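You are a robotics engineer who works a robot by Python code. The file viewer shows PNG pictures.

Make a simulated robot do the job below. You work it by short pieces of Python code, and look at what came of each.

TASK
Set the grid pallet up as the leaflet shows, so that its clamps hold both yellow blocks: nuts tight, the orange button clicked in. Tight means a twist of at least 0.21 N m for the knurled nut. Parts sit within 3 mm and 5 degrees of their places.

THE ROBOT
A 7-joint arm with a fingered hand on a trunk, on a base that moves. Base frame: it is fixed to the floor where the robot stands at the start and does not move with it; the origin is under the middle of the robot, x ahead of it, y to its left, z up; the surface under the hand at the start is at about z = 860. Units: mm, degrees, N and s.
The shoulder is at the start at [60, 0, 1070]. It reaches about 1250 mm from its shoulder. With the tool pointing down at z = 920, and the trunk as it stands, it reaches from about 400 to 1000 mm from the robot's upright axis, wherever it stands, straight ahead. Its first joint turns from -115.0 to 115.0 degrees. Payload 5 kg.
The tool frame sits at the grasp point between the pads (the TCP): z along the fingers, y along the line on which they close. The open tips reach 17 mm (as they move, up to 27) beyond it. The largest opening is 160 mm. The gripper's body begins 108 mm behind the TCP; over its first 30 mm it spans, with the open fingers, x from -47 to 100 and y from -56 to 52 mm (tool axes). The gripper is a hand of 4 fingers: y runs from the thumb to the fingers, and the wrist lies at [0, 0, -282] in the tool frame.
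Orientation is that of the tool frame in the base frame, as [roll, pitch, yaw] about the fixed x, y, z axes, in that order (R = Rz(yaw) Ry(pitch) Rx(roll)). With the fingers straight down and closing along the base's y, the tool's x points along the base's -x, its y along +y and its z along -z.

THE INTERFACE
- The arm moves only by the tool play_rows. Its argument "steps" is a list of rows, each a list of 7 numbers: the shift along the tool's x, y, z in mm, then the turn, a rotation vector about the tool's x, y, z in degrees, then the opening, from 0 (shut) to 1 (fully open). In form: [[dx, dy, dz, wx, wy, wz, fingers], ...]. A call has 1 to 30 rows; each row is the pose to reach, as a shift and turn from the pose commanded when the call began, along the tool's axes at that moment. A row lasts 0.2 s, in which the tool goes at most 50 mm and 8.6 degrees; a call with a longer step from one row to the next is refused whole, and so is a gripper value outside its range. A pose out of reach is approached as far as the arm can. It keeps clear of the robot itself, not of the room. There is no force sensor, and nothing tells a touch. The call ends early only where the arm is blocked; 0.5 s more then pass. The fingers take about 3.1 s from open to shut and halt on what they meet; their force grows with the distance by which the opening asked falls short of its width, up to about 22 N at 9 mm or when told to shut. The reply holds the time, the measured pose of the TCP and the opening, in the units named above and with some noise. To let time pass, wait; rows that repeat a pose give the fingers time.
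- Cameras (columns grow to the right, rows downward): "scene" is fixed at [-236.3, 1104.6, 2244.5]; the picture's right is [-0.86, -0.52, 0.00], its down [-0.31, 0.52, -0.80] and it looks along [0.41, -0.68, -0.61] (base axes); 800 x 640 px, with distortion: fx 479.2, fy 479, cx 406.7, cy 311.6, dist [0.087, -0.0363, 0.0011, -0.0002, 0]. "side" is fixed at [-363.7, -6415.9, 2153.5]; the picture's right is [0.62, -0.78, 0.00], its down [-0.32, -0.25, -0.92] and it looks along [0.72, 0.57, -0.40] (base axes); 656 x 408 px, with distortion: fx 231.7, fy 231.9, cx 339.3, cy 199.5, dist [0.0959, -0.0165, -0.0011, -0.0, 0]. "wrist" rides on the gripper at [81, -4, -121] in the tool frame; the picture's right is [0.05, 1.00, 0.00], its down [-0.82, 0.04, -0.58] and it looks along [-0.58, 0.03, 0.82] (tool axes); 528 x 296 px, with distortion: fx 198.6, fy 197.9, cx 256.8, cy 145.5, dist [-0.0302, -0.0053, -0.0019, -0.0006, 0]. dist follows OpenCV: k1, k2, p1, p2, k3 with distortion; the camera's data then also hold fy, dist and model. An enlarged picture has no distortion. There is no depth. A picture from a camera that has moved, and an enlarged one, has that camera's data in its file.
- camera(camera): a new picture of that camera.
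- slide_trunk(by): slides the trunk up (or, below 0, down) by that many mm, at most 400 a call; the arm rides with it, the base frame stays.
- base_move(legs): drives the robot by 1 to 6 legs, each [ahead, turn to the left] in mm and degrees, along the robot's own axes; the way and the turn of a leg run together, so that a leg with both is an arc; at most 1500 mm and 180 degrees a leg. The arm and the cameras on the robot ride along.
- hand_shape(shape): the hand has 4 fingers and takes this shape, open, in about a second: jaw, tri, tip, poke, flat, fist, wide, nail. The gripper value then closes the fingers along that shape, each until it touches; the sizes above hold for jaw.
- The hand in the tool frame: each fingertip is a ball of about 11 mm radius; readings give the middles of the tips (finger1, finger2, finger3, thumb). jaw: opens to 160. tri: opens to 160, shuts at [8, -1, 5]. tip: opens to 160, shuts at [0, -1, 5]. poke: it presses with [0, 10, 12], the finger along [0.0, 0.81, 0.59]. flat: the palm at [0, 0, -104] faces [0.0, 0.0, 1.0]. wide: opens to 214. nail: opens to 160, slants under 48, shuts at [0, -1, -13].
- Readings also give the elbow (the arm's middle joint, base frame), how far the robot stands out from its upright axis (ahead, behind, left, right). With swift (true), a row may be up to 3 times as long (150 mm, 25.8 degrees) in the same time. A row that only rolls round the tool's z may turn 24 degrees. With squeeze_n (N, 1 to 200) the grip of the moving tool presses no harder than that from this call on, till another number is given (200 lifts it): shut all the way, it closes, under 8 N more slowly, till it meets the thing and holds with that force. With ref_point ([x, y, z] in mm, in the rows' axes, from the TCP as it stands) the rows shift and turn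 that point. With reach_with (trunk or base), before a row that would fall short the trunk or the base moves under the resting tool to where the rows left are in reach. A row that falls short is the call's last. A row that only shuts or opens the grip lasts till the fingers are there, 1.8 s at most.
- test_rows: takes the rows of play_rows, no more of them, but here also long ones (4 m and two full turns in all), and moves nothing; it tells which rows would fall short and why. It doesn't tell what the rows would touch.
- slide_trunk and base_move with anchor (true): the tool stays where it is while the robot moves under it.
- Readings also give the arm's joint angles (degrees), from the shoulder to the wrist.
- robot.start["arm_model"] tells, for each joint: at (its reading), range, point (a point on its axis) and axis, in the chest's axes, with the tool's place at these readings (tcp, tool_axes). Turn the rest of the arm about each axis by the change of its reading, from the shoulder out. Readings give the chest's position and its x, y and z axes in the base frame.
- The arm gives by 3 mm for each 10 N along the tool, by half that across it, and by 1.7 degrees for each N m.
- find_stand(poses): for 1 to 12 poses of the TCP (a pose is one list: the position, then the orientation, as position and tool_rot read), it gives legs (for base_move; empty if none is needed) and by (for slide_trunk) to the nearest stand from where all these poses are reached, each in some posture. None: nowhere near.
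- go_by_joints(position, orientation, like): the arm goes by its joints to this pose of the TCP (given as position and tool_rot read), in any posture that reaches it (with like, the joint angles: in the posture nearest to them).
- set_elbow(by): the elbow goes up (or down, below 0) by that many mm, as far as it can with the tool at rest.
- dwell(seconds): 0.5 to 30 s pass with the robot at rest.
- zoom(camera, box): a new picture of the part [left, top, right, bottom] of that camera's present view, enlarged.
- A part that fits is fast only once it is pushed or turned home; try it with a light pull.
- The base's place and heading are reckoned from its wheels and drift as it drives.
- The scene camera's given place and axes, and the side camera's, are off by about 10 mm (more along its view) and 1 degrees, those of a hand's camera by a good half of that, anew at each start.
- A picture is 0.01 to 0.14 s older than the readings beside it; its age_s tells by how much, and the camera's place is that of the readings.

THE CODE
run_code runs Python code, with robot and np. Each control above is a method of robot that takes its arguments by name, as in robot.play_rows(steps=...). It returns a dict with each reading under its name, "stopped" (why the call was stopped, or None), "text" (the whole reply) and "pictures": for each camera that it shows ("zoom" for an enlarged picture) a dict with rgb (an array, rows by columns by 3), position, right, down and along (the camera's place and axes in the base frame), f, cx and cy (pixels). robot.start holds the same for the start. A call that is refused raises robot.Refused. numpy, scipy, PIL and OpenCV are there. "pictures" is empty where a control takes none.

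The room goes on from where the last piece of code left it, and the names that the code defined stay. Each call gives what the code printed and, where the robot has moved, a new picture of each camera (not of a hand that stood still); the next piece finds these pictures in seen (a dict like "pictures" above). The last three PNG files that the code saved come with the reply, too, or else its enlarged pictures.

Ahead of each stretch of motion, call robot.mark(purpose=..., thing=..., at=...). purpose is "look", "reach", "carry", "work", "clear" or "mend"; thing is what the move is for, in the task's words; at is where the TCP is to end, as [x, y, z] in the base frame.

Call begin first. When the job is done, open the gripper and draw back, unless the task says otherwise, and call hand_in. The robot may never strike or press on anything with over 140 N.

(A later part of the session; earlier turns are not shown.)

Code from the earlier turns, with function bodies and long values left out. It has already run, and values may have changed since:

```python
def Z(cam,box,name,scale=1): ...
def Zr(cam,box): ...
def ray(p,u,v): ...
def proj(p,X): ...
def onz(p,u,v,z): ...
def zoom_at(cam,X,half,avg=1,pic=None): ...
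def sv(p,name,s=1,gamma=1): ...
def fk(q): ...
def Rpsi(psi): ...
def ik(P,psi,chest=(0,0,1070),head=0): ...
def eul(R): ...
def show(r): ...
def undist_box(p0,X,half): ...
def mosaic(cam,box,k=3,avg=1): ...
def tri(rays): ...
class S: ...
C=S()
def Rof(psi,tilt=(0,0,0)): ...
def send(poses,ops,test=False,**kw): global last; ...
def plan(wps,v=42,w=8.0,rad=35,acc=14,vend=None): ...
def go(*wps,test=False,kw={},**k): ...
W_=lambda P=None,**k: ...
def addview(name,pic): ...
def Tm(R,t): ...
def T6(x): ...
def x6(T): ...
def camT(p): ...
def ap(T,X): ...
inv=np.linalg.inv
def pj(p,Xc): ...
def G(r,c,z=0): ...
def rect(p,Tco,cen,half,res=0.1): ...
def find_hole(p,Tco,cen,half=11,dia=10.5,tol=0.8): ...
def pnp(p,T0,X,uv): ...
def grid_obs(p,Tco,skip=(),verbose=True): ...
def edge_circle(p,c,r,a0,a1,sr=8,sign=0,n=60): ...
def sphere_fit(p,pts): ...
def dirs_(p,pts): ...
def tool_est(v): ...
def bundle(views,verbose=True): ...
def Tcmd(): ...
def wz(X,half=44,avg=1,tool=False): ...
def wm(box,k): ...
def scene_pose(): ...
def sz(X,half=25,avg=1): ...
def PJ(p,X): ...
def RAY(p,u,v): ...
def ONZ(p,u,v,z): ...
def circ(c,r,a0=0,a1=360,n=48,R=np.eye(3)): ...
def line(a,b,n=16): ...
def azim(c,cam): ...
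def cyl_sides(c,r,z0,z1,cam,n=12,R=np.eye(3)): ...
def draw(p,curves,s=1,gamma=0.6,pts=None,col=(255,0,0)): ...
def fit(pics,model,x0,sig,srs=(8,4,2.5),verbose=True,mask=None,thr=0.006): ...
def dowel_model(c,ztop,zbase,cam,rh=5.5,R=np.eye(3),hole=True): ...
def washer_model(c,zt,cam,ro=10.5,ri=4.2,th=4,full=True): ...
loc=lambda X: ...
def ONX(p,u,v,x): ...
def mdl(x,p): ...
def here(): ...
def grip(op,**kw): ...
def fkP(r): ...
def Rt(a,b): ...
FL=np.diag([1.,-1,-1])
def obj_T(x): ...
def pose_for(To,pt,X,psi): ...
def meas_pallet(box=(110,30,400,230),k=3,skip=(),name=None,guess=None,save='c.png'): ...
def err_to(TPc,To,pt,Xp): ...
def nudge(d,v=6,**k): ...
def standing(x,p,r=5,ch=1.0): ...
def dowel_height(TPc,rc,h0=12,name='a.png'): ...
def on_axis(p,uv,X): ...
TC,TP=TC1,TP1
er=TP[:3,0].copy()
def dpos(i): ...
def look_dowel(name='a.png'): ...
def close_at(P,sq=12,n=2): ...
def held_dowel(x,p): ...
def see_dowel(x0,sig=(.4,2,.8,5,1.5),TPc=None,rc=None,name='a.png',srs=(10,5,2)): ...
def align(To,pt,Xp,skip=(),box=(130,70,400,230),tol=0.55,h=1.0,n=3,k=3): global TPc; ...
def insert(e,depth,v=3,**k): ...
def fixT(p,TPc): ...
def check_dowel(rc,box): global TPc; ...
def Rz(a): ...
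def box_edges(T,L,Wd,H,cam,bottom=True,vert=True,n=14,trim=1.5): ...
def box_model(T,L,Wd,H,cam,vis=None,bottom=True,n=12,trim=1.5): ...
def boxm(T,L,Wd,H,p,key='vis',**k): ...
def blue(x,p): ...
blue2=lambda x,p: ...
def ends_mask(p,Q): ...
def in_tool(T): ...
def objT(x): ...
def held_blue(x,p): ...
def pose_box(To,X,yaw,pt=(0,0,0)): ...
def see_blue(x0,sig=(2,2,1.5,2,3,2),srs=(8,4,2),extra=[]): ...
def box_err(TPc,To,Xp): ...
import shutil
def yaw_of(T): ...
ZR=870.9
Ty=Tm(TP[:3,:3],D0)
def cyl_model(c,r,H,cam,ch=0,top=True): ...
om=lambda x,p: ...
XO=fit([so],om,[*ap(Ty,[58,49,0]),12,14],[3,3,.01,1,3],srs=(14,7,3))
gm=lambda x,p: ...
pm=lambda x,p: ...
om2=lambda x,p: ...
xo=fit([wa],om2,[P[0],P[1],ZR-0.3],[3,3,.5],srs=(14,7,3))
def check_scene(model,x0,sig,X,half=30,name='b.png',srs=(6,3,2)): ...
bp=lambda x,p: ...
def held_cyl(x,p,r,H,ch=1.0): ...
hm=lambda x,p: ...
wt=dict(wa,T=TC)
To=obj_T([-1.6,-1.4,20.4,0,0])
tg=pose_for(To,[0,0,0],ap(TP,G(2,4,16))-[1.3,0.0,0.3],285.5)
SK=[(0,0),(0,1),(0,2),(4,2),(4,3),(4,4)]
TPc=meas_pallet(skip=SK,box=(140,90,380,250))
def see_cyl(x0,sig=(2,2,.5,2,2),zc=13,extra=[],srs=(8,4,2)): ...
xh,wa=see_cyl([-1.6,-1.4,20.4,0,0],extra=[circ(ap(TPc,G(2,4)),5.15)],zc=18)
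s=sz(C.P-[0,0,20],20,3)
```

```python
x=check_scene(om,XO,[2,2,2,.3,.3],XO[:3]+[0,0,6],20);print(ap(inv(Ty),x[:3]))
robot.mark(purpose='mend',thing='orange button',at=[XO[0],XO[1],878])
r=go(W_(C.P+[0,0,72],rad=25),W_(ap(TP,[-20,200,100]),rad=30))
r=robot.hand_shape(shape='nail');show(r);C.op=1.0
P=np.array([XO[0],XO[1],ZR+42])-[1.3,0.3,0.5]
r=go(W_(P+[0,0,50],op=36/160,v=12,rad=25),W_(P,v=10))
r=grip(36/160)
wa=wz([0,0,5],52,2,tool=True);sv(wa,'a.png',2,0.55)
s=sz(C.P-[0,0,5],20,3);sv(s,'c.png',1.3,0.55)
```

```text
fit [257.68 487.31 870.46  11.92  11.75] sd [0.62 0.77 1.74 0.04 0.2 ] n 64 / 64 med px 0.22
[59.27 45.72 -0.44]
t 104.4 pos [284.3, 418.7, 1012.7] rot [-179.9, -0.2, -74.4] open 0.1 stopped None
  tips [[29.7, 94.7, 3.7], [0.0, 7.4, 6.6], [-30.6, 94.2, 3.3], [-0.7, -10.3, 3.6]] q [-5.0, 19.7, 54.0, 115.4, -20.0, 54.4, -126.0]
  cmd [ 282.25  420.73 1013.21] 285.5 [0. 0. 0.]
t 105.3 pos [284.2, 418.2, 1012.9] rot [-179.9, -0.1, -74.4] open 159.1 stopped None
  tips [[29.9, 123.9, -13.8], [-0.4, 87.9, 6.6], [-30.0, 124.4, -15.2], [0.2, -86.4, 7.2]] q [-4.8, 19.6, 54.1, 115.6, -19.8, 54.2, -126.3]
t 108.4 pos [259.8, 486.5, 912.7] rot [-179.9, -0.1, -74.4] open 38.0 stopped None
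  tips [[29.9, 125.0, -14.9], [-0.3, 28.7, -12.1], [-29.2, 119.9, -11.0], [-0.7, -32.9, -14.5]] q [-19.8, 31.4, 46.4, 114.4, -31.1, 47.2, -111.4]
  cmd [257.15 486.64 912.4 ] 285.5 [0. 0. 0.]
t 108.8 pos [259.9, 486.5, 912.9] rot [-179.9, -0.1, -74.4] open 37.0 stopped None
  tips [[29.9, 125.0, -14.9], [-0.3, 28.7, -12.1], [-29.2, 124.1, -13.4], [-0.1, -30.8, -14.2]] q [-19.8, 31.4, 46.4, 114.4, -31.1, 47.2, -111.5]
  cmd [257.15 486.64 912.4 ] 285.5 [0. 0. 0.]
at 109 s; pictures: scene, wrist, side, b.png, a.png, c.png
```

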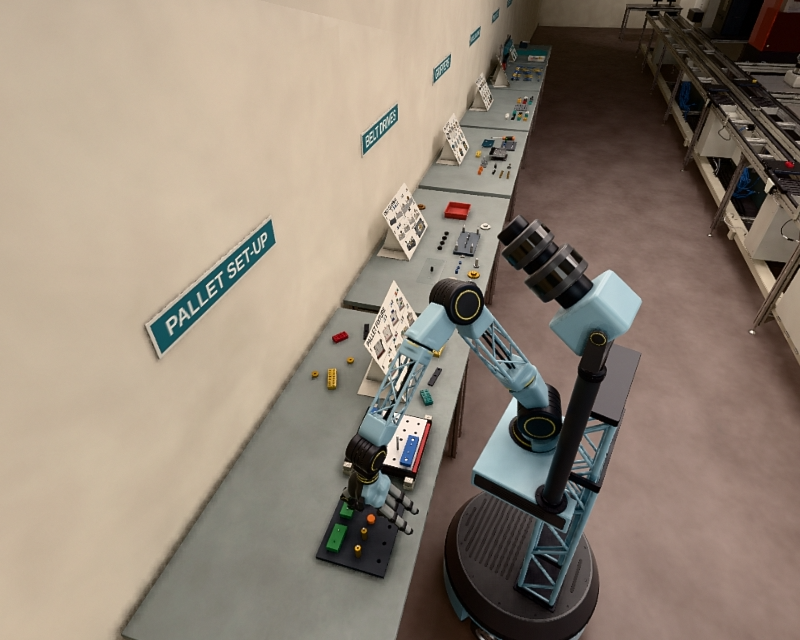

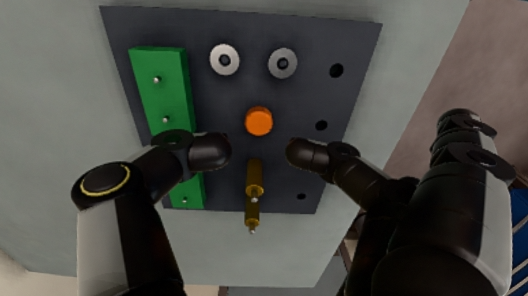

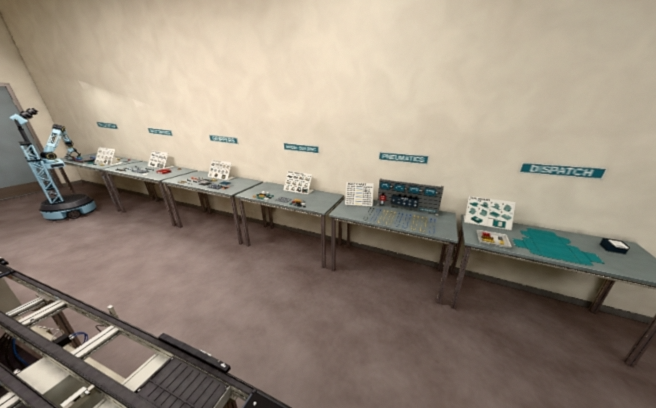

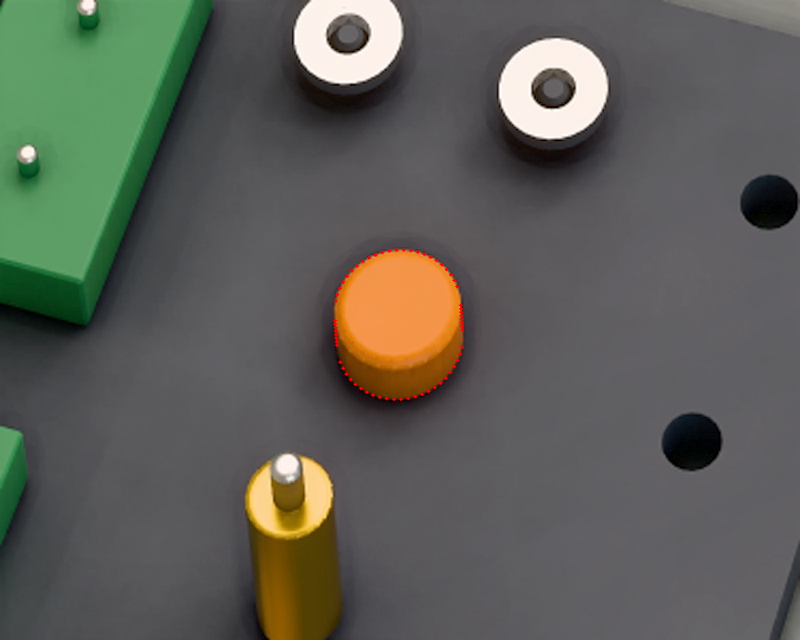

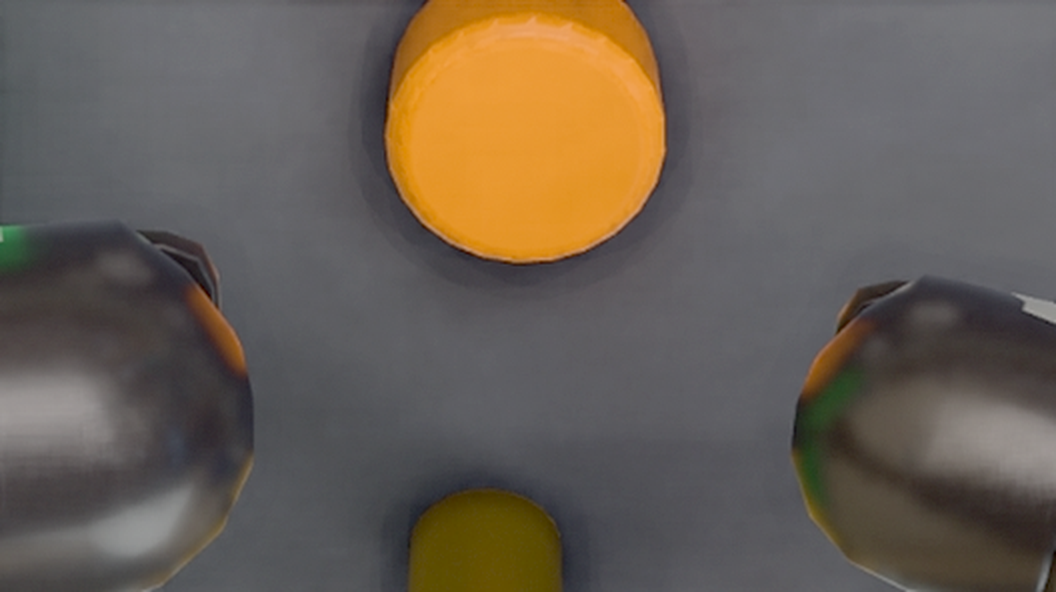

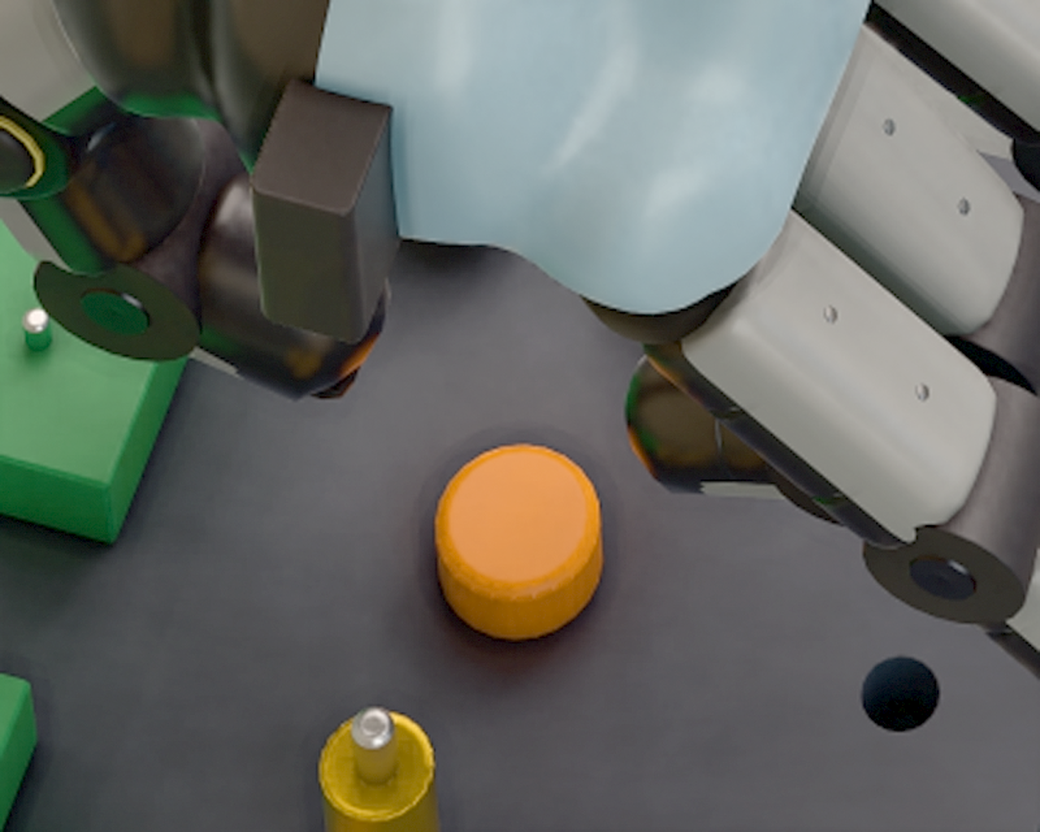

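```python
mn=wm([60,90,420,210],3);sv(mn,'a.png',1.4,0.45)
```

```text
at 109 s; pictures: a.png
```

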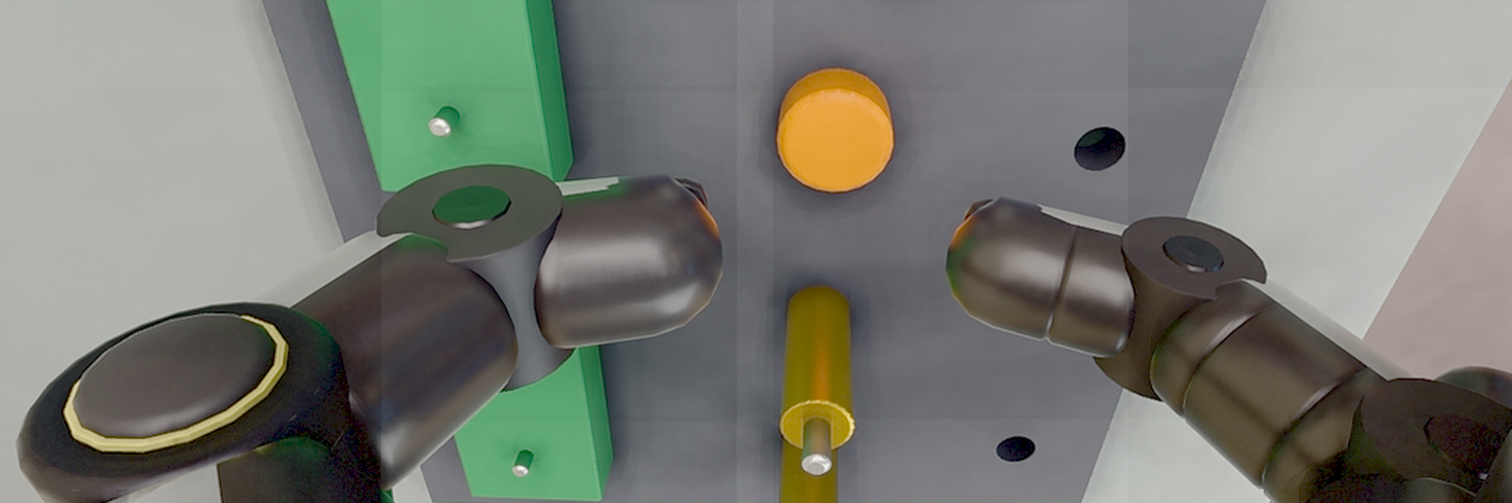

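```python
Tt=dict(mn,T=TC)
for n,uv,x in [('t dip',(471,204),17),('t dip low',(480,165),15.5),('t dip out',(377,222),15.5),('t pip',(176,378),21),('t pip low',(200,302),19),('t pip out',(18,445),19),('t nail',(706,200),5),('t nail',(690,180),7),('t ball',(722,250),0),
  ('f dip',(1194,252),14),('f dip low',(1175,217),13),('f dip out',(1267,270),13),('f pip',(1465,438),15),('f nail',(964,218),4),('f nail',(978,202),6),('f ball',(946,260),0)]: print(n,ONX(Tt,uv[0]/1.4,uv[1]/1.4,x))
```

```text
t dip [ 17.   -51.52 -25.43]
t dip low [ 15.5  -54.82 -12.67]
t dip out [ 15.5  -63.21 -28.59]
t pip [ 21.   -65.84 -63.53]
t pip low [ 19.   -72.3  -50.16]
t pip out [ 19.   -76.18 -70.57]
t nail [  5.   -22.25  -3.27]
t nail [  7.   -25.24  -0.37]
t ball [  0.   -18.91 -10.44]
f dip [ 14.    50.66 -24.63]
f dip low [ 13.    51.88 -14.01]
f dip out [ 13.    60.8  -26.84]
f pip [ 15.    68.01 -59.26]
f nail [ 4.   21.65 -3.53]
f nail [ 6.   24.06 -1.38]
f ball [  0.    18.3  -10.39]
at 109 s; pictures: none, as the robot has not moved
```

```python
wa=wz([XO[0],XO[1],ZR+6],44,2)
xo=fit([wa],om2,[XO[0]-2,XO[1],ZR-0.5],[3,3,.5],srs=(14,7,3));print(ap(inv(Tcmd()),xo))
P=np.array([xo[0],xo[1],xo[2]+5])
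r=go(W_(P+[0,0,16],psi=320.5,op=34/160,rad=6),W_(P,v=8))
wa=wz([0,0,-3],44,2,tool=True)
xo=fit([wa],om2,xo,[3,3,.5],srs=(14,7,3));print(ap(inv(Tcmd()),xo))
sv(draw(wa,om2(xo,wa),2),'a.png')
s=sz(C.P+[0,0,10],30,2);sv(s,'c.png',1.2,0.55)
```

```text
fit [256.33 488.56 869.97] sd [0.05 0.13 0.24] n 64 / 64 med px 0.28
[-2.07  0.28 42.43]
t 111.1 pos [256.6, 488.3, 874.9] rot [180.0, -0.2, -39.3] open 33.7 stopped None
  tips [[30.0, 122.6, -13.2], [0.4, 29.3, -11.6], [-29.6, 124.4, -14.6], [0.2, -29.7, -14.0]] q [-16.9, 37.9, 51.7, 115.2, -41.4, 47.3, -138.0]
  cmd [256.33 488.56 874.97] 320.5 [0. 0. 0.]
fit [257.34 487.8  869.55] sd [0.1  0.07 0.17] n 64 / 64 med px 0.37
[ 1.26 -0.07  5.42]
at 111 s; pictures: scene, wrist, side, a.png, c.png
```

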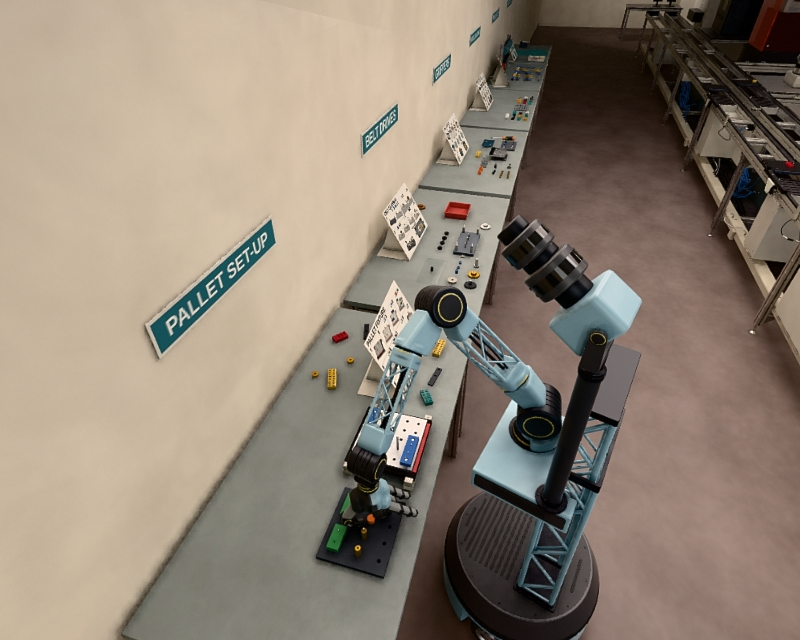

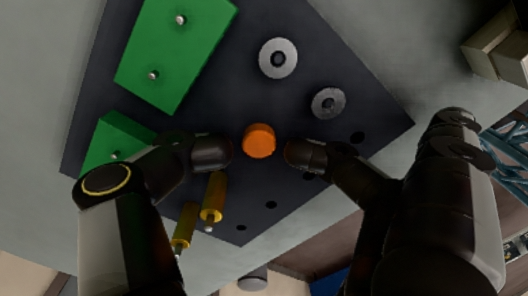

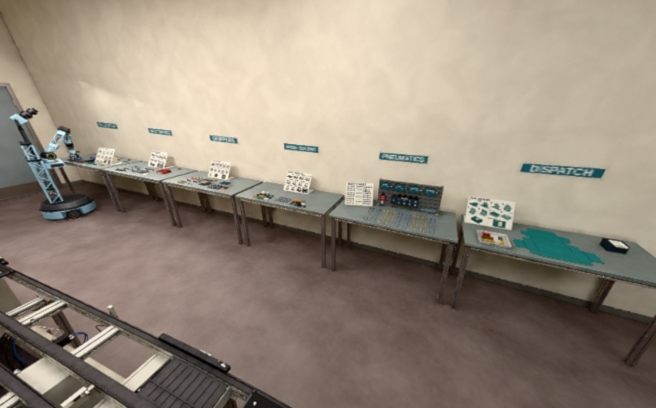

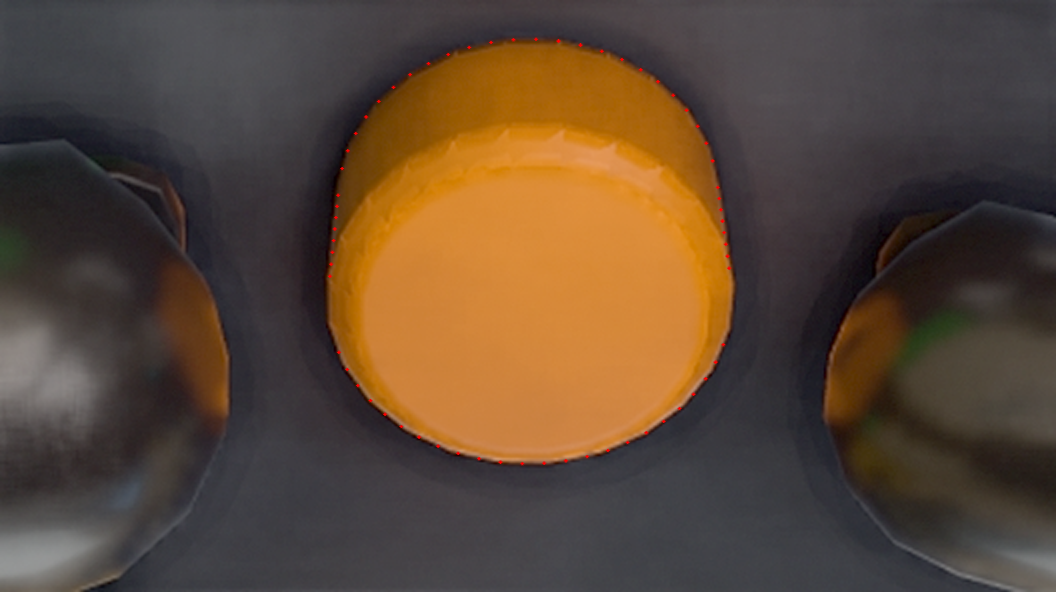

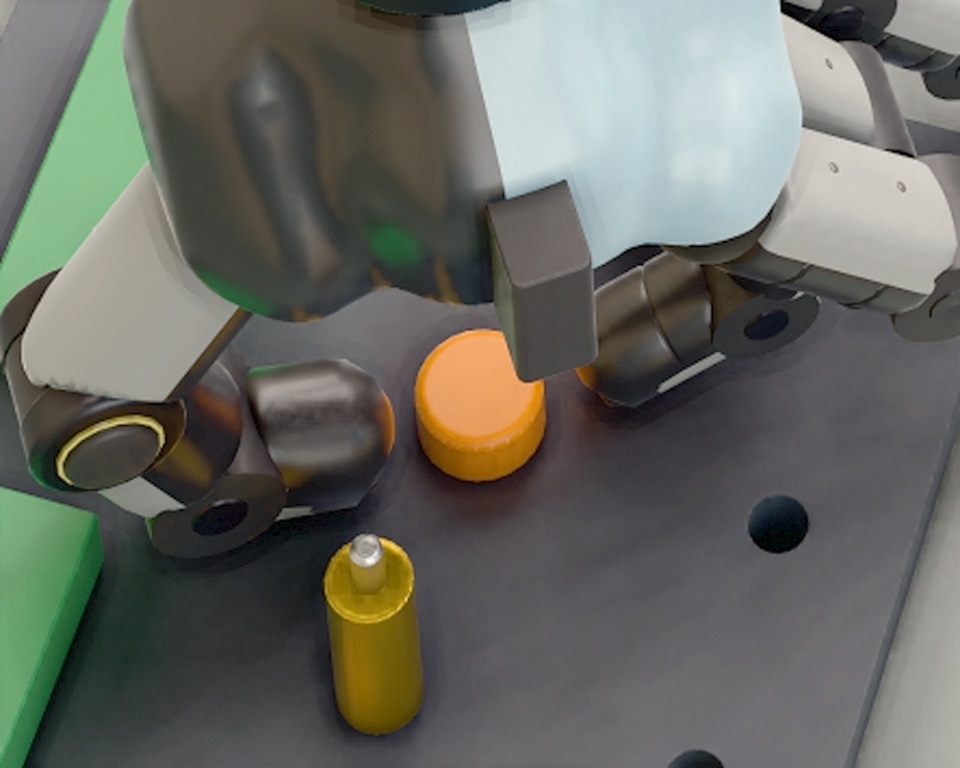

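```python
r=go(W_(C.P+C.R@[1.4,0.5,5.2],v=3))
r=send([here()]*3,[0,0,0],squeeze_n=14)
xh,wa=see_cyl([0,-0.7,1,0,0],zc=-5,sig=(2,2,1,2,2),srs=(12,6,3,2));shutil.copy('a.png','b.png')
r=go(W_(C.P+[0,0,19],v=4))
xh,wa=see_cyl(xh,zc=-5,sig=(2,2,1,2,2))
s=sz(C.P+[0,0,0],20,2);sv(s,'c.png',1.2,0.55)
```

```text
t 111.9 pos [259.1, 487.1, 871.7] rot [180.0, -0.1, -39.3] open 33.7 stopped None
  tips [[30.0, 122.6, -13.2], [0.4, 29.3, -11.6], [-29.6, 124.4, -14.6], [0.2, -29.7, -14.0]] q [-16.9, 38.2, 51.3, 115.2, -41.7, 46.9, -137.9]
  cmd [257.09 487.28 869.77] 320.5 [0. 0. 0.]
t 113.5 pos [258.3, 486.7, 872.1] rot [179.7, -0.5, -39.3] open 17.7 stopped None
  tips [[29.3, 108.2, -1.1], [0.2, 17.9, -12.0], [-29.8, 105.0, 0.0], [-0.1, -22.9, -13.7]] q [-16.9, 38.2, 51.3, 115.3, -41.6, 47.2, -138.0]
  cmd [257.09 487.28 869.77] 320.5 [0. 0. 0.]
fit [-0.45 -1.22  0.2  -1.31 -0.18] sd [0.23 0.09 0.25 1.27 0.91] n 54 / 54 med px 0.21
t 114.9 pos [258.3, 488.5, 889.6] rot [-180.0, -0.3, -39.3] open 17.3 stopped None
  tips [[29.8, 103.1, 2.0], [0.2, 17.9, -12.0], [-30.1, 107.9, -0.9], [-0.1, -22.9, -13.7]] q [-15.7, 36.9, 52.8, 114.9, -40.1, 48.5, -139.1]
  cmd [257.09 487.28 888.77] 320.5 [0. 0. 0.]
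fit [-0.27 -1.22  0.09 -2.28  0.01] sd [0.23 0.09 0.25 1.29 0.92] n 54 / 54 med px 0.23
at 115 s; pictures: scene, wrist, side, b.png, a.png, c.png
```

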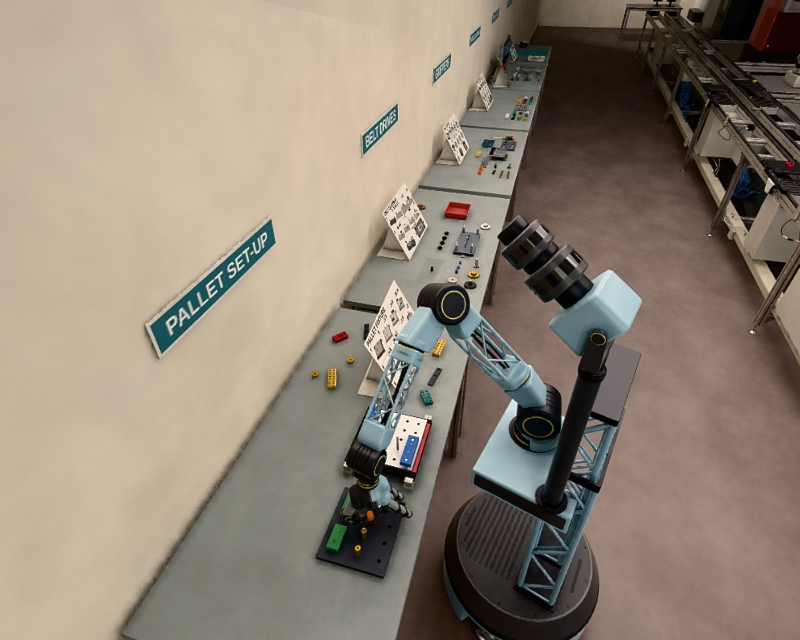

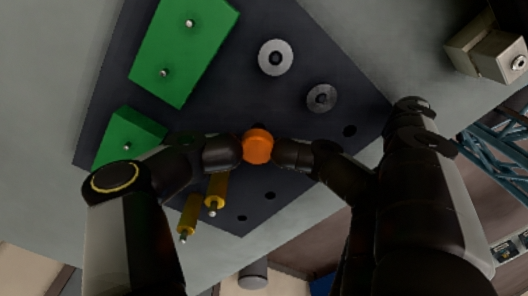

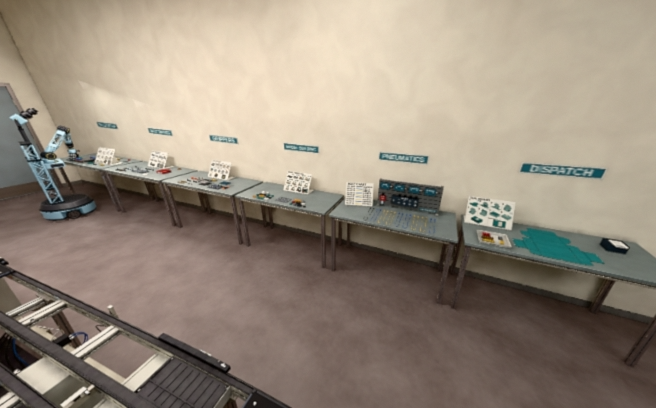

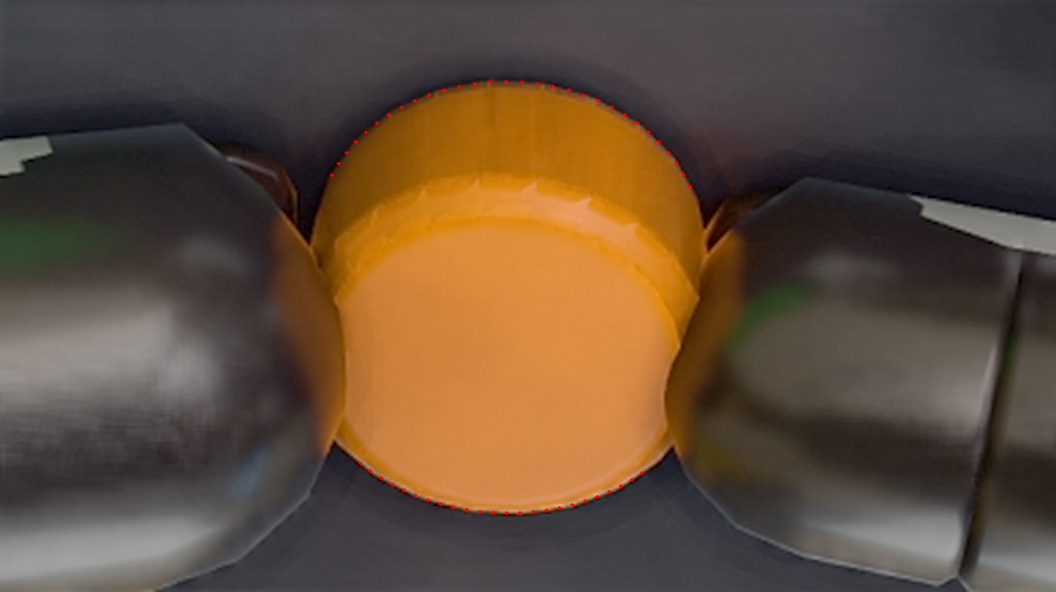

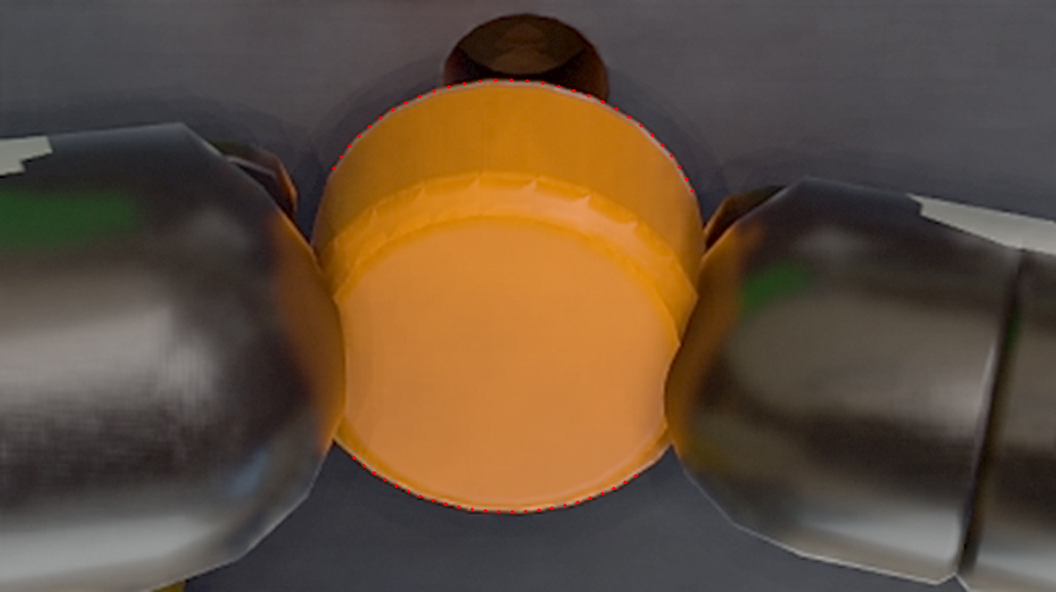

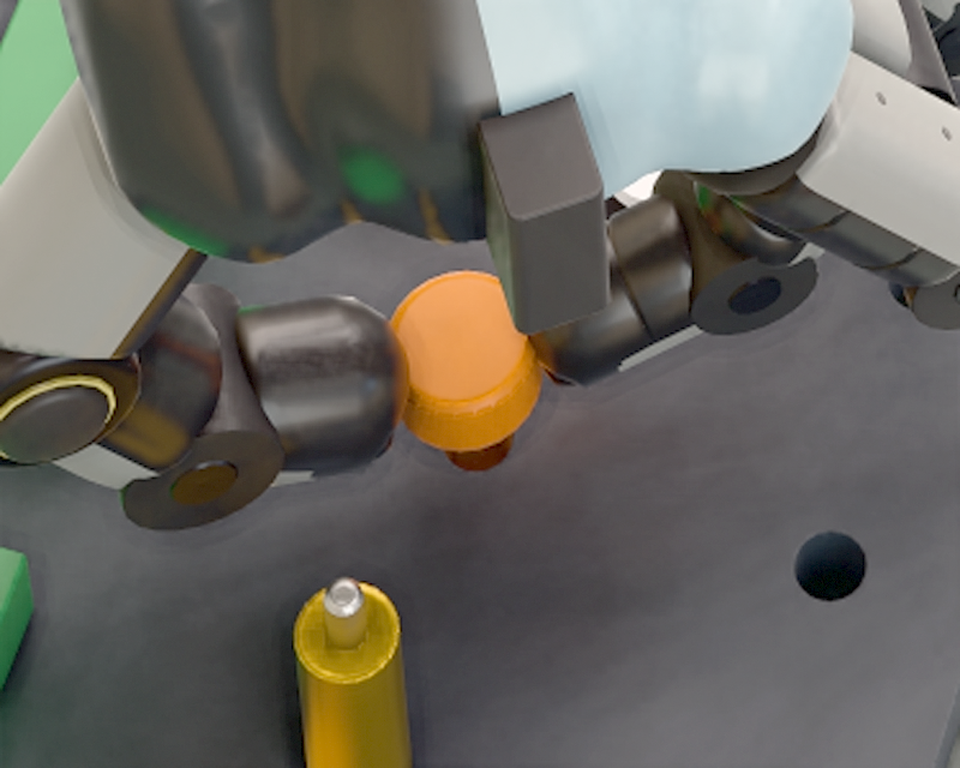

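```python
robot.mark(purpose='carry',thing='orange button',at=list(ap(TP,G(2,4,2))))
To=obj_T([-0.3,-1.2,0.1,0,0])
tg=pose_for(To,[0,0,0],ap(TP,G(2,4,20))-[0.7,0.6,0.4],285.5)
r=go(W_(C.P+[0,0,45],v=16,rad=20),W_(ap(TP,[-18,215,100]),psi=305,rad=45,v=32),W_(tg['P']+[0,0,78],psi=285.5,rad=25,v=34),W_(tg['P']+[0,0,10],rad=2,v=22),dict(tg,v=8),acc=10)
TPc=meas_pallet(skip=SK,box=(170,80,380,260))
xh,wa=see_cyl(xh,extra=[circ(ap(TPc,G(2,4)),5.15)],zc=0)
print(err_to(TPc,obj_T(xh),[0,0,0],G(2,4)),err_to(TPc,obj_T(xh),[0,0,-10],G(2,4)))
sb=sz(C.P,20,3);sv(sb,'b.png',1.3,0.6)
```

```text
t 119.4 pos [375.7, 156.1, 934.4] rot [179.8, -0.2, -74.5] open 17.3 stopped None
  tips [[29.8, 103.1, 2.0], [0.2, 17.9, -12.0], [-30.1, 107.9, -0.9], [-0.1, -22.9, -13.7]] q [23.8, 16.6, 48.5, 130.1, -19.4, 40.5, -156.8]
  cmd [374.65 155.08 932.91] 285.5 [0. 0. 0.]
pallet: [(1, 0), (1, 2), (2, 0), (2, 1), (2, 2), (3, 0), (3, 1), (3, 2)] delta [-0.68 -0.73 -0.64  0.1  -0.14  0.03] rms 0.07 sd [0.02 0.08 0.07]
fit [-0.47 -1.15  0.49 -5.47 -0.91] sd [0.31 0.07 0.43 0.86 1.14] n 54 / 54 med px 0.32
[-0.2   0.54 19.99] [-1.17  0.68 10.04]
at 119 s; pictures: scene, wrist, side, c.png, a.png, b.png
```

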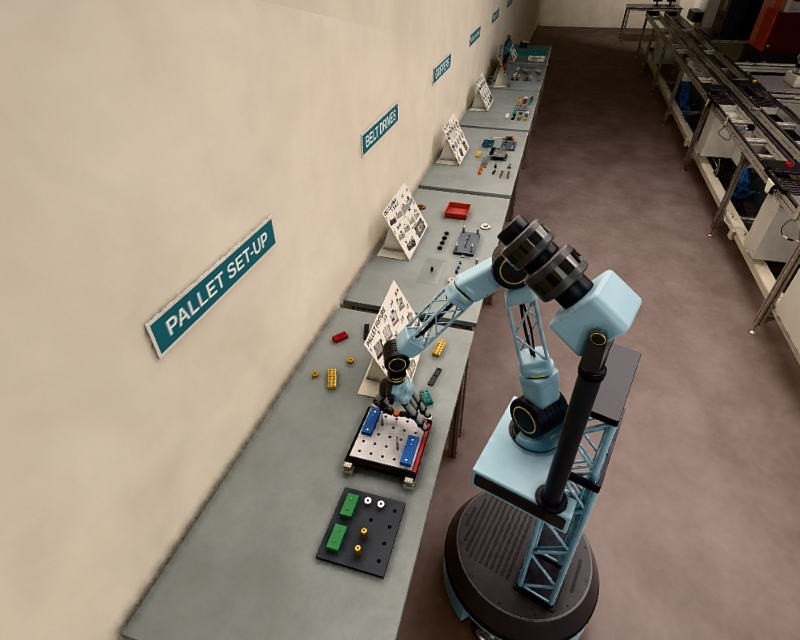

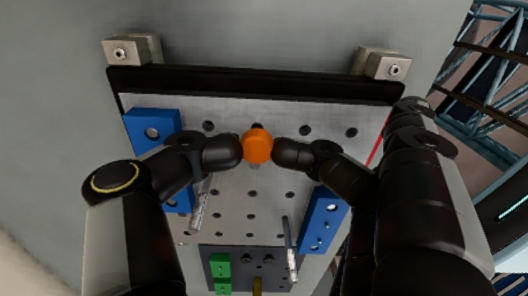

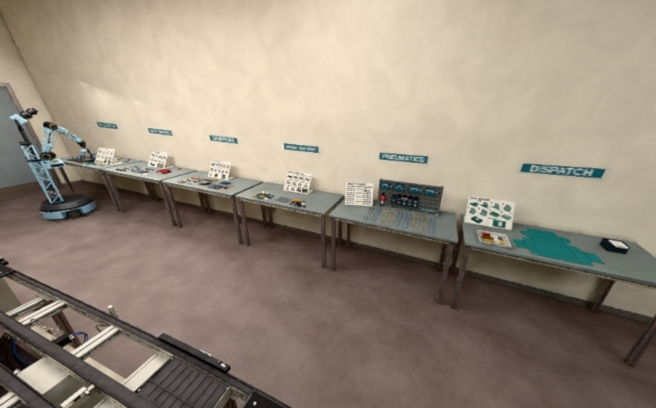

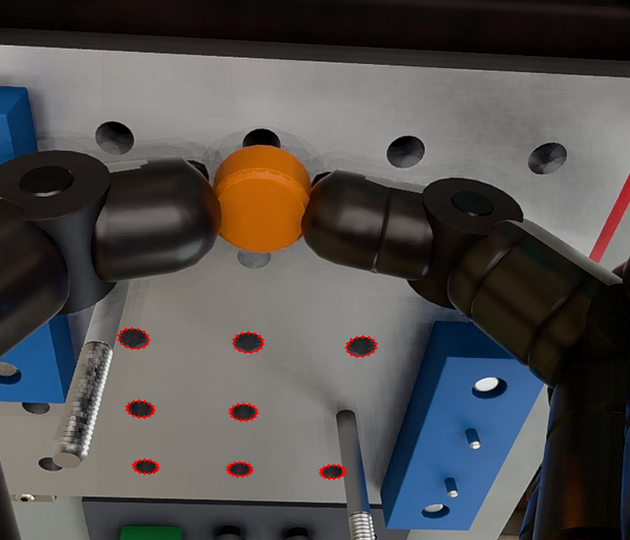

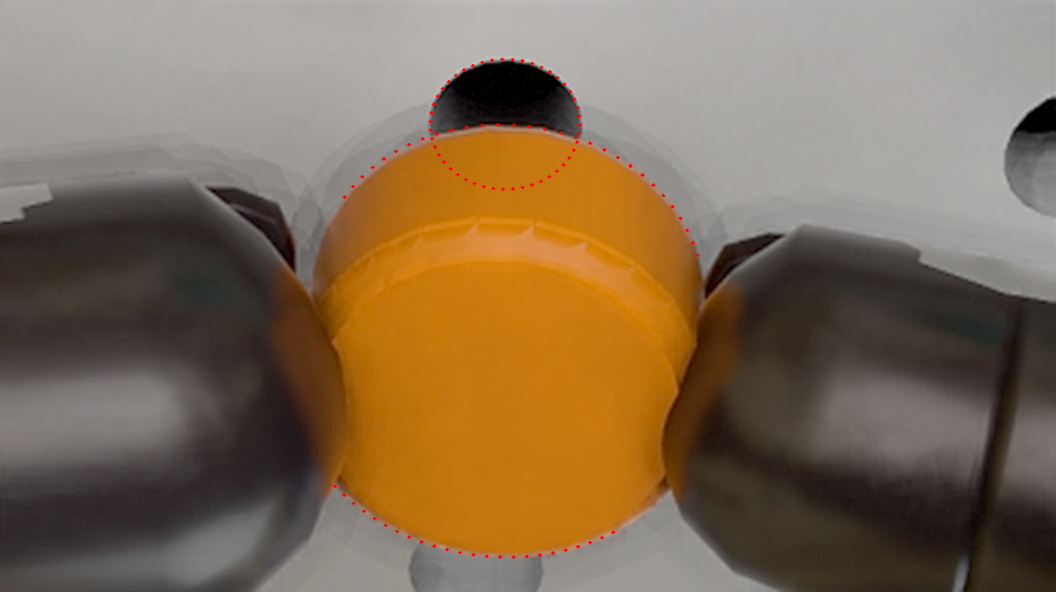

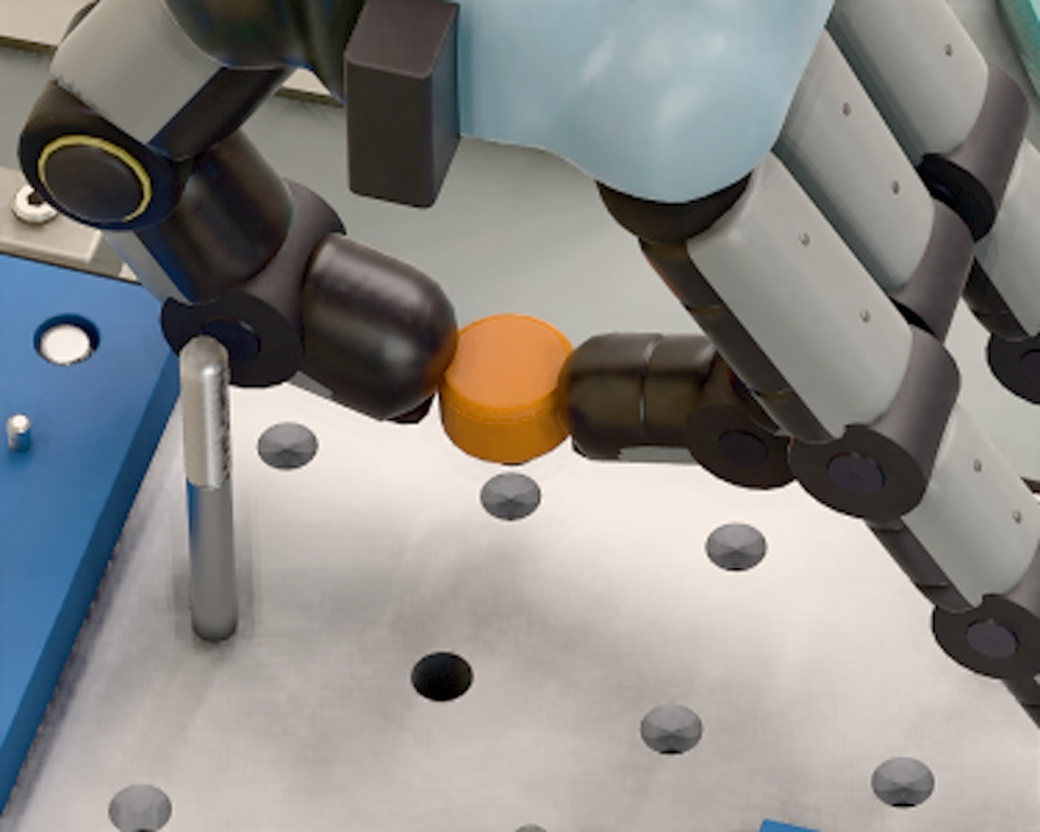

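```python
def btn(x,p):
    T=TP@Tm(Rt(x[3],x[4]),G(2,4)+x[:3]);cam=ap(inv(T),p['T'][:3,3]);a=np.degrees(np.arctan2(cam[1],cam[0]))
    return [ap(T,c) for c in (circ([0,0,0.3],11.9,a-65,a+65,30),circ([0,0,10.8],11.85,a+135,a+225,24),circ([0,0,10.4],11.9,a-50,a+50,20))]
pw=fixT(wa,TPc)
x=fit([pw,sb],btn,[-0.2,0.5,20,0,0],[2,2,1,4,4],srs=(4,2,1.5))
sv(np.hstack([draw(pw,btn(x,pw),2)[:,250:800],draw(sb,btn(x,sb),3)[650:1242,900:1500]]),'a.png')
print('stem end',Rt(x[3],x[4])@[0,0,-10]+x[:3])
```

```text
fit [-0.   -0.39 21.04 -0.7   2.16] sd [0.07 0.04 0.03 0.21 0.36] n 148 / 148 med px 0.3
stem end [-0.38 -0.51 11.05]
at 119 s; pictures: a.png
```

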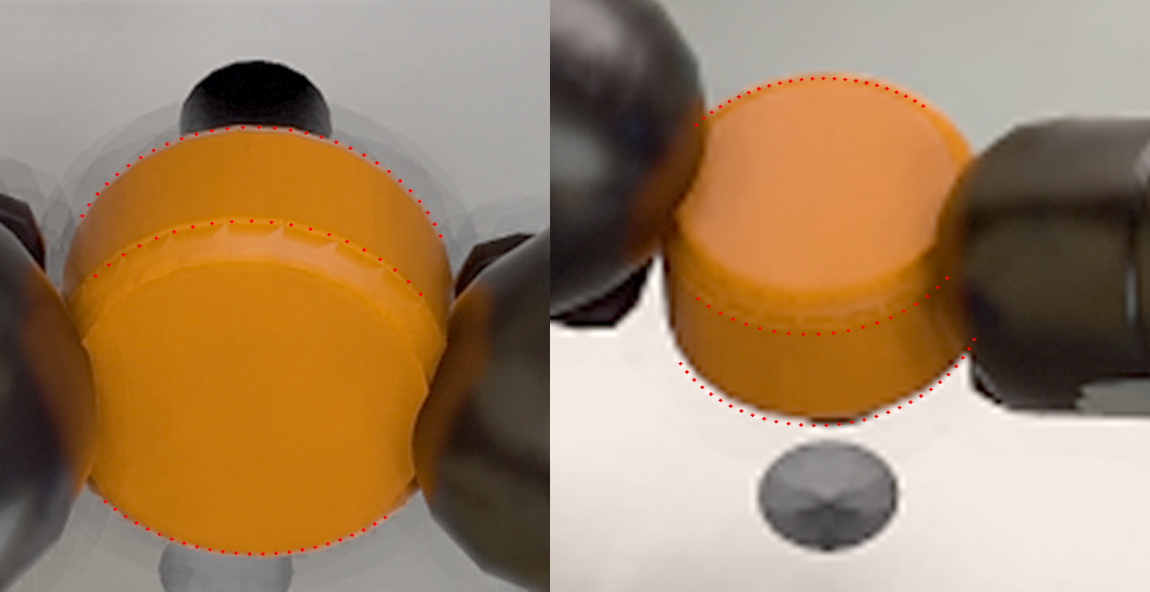

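```python
robot.mark(purpose='work',thing='orange button',at=list(ap(TP,G(2,4,2))))
P0=C.P+TP[:3,:3]@[0.3,0.4,0]
r=go(W_(P0-[0,0,8],v=5,rad=1),W_(P0-[0,0,16],v=2.5))
TPc=meas_pallet(skip=SK,box=(170,80,380,260),save=None)
xh,wa=see_cyl([-0.3,-1.2,-0.3,-2,0],sig=(2,2,1,2,2),zc=0,srs=(6,3,2))
print(err_to(TPc,obj_T(xh),[0,0,0],G(2,4)))
sb=sz(C.P-er*30,36,2);sv(sb,'b.png',1.3,0.6)
```

```text
t 120.8 pos [375.6, 156.5, 920.0] rot [179.4, -0.2, -74.3] open 17.3 stopped None
  tips [[30.3, 103.8, 1.4], [0.2, 17.9, -12.0], [-30.0, 108.7, -1.9], [-0.1, -22.9, -13.7]] q [22.2, 18.5, 47.1, 130.1, -21.6, 39.7, -155.2]
  cmd [374.84 155.54 916.91] 285.5 [0. 0. 0.]
pallet: [(1, 0), (1, 2), (2, 0), (2, 1), (2, 2), (3, 0), (3, 1), (3, 2)] delta [-0.91  0.33 -2.54  0.2  -0.54 -0.19] rms 0.03 sd [0.02 0.07 0.06]
fit [-1.84 -1.05  1.54 -2.84 -0.4 ] sd [0.27 0.1  0.3  1.39 1.04] n 54 / 54 med px 0.17
[0.53 1.24 4.98]
at 121 s; pictures: scene, wrist, side, a.png, b.png
```

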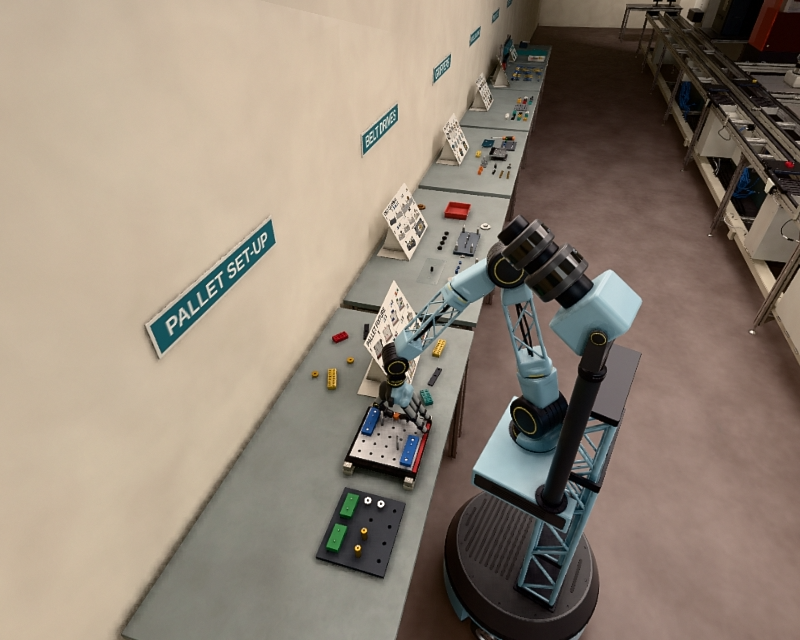

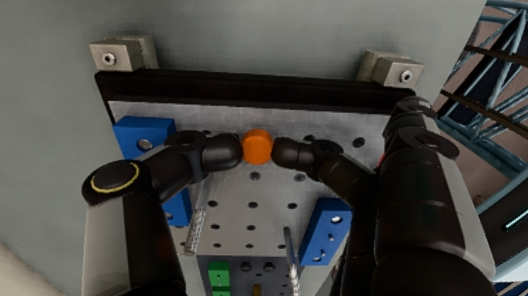

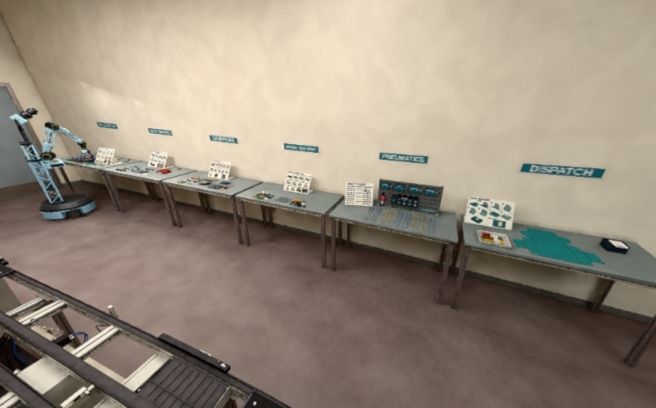

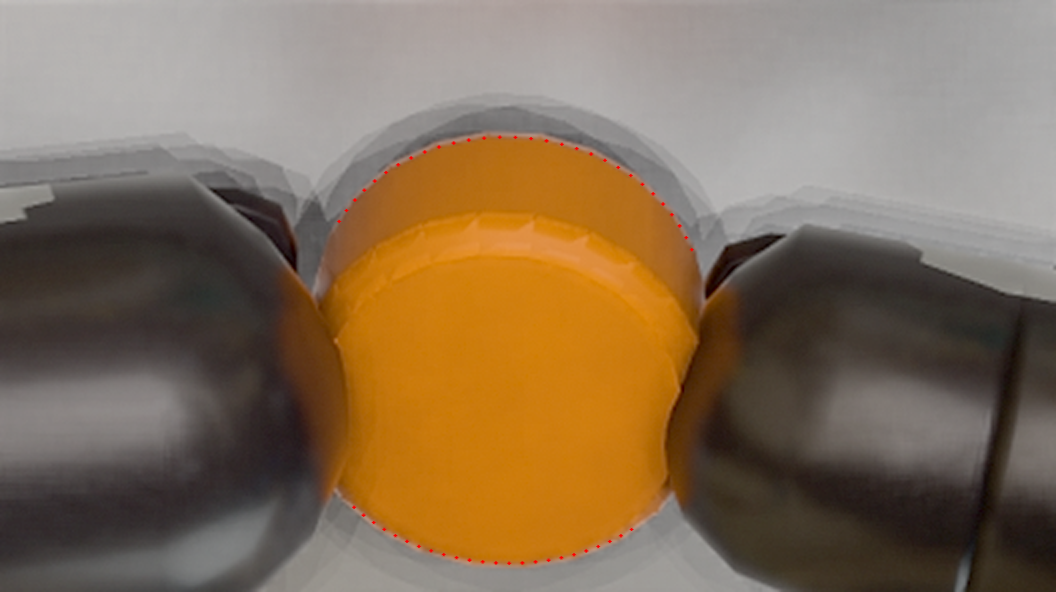

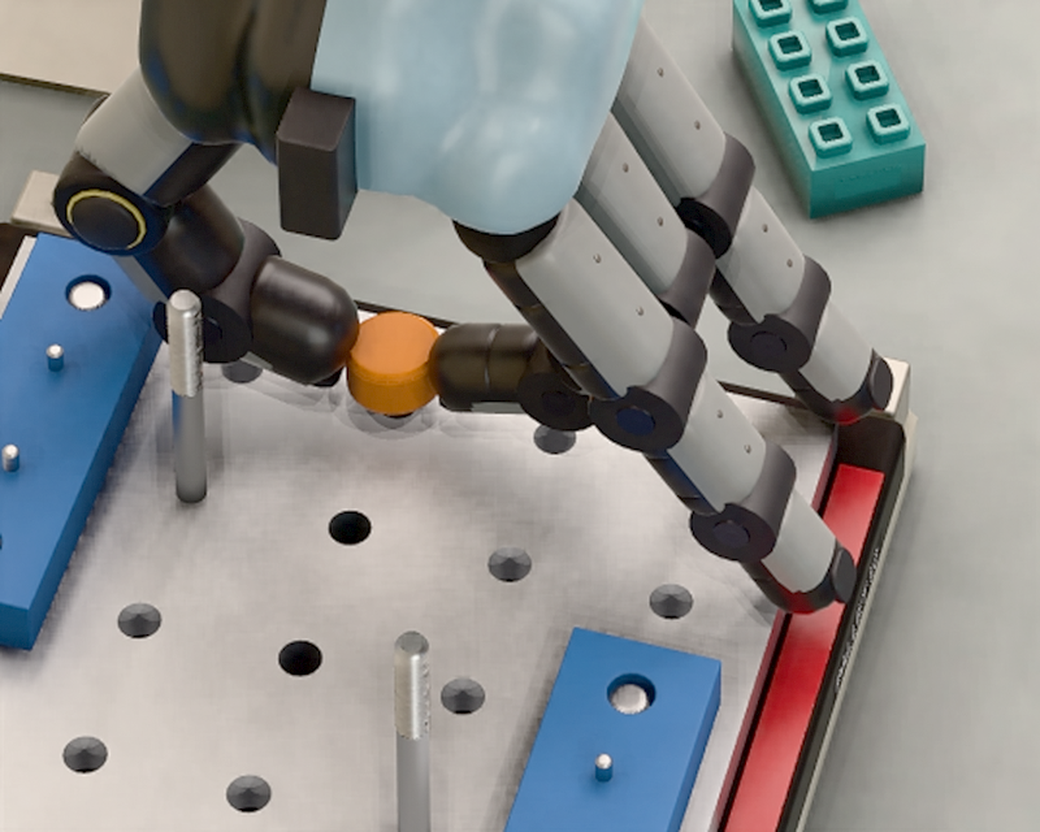

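```python
sb=sz(ap(TP,G(2,4,10)),18,5)
def btn(x,p):
    T=TP@Tm(Rt(x[3],x[4]),G(2,4)+x[:3]);cam=ap(inv(T),p['T'][:3,3]);a=np.degrees(np.arctan2(cam[1],cam[0]))
    b=circ([0,0,0.0],11.9,a-62,a+62,30)
    if p['f']>3000: b=np.r_[b[:10],b[-10:]]; return [ap(T,c) for c in (b[:10],b[10:],circ([0,0,10.7],11.9,a+135,a+225,24))]
    return [ap(T,c) for c in (b,circ([0,0,10.7],11.9,a+135,a+225,24),circ([0,0,10.5],11.9,a-50,a+50,20))]
pw=fixT(wa,TPc)
x=fit([pw,sb],btn,[0.5,0,7.5,0,0],[2,2,2,6,6],srs=(6,3,1.5))
hole=[circ(ap(TP,G(2,4)),5.15)]+[circ(ap(TP,G(*k)),5.15) for k in ((1,4),(2,3),(3,4))]
sv(np.hstack([draw(pw,btn(x,pw),2)[:,250:800],draw(sb,btn(x,sb)+hole,3)[700:1292,800:1700]]),'a.png')
print('stem end',Rt(x[3],x[4])@[0,0,-10]+x[:3])
sv(sb['rgb'][230:430,280:530],'b.png',4,0.6)
```

```text
fit [ 1.13 -0.98  7.94 -2.48 -4.29] sd [0.08 0.05 0.05 0.29 0.45] n 118 / 118 med px 0.5
stem end [ 1.88 -1.41 -2.02]
at 121 s; pictures: a.png, b.png
```

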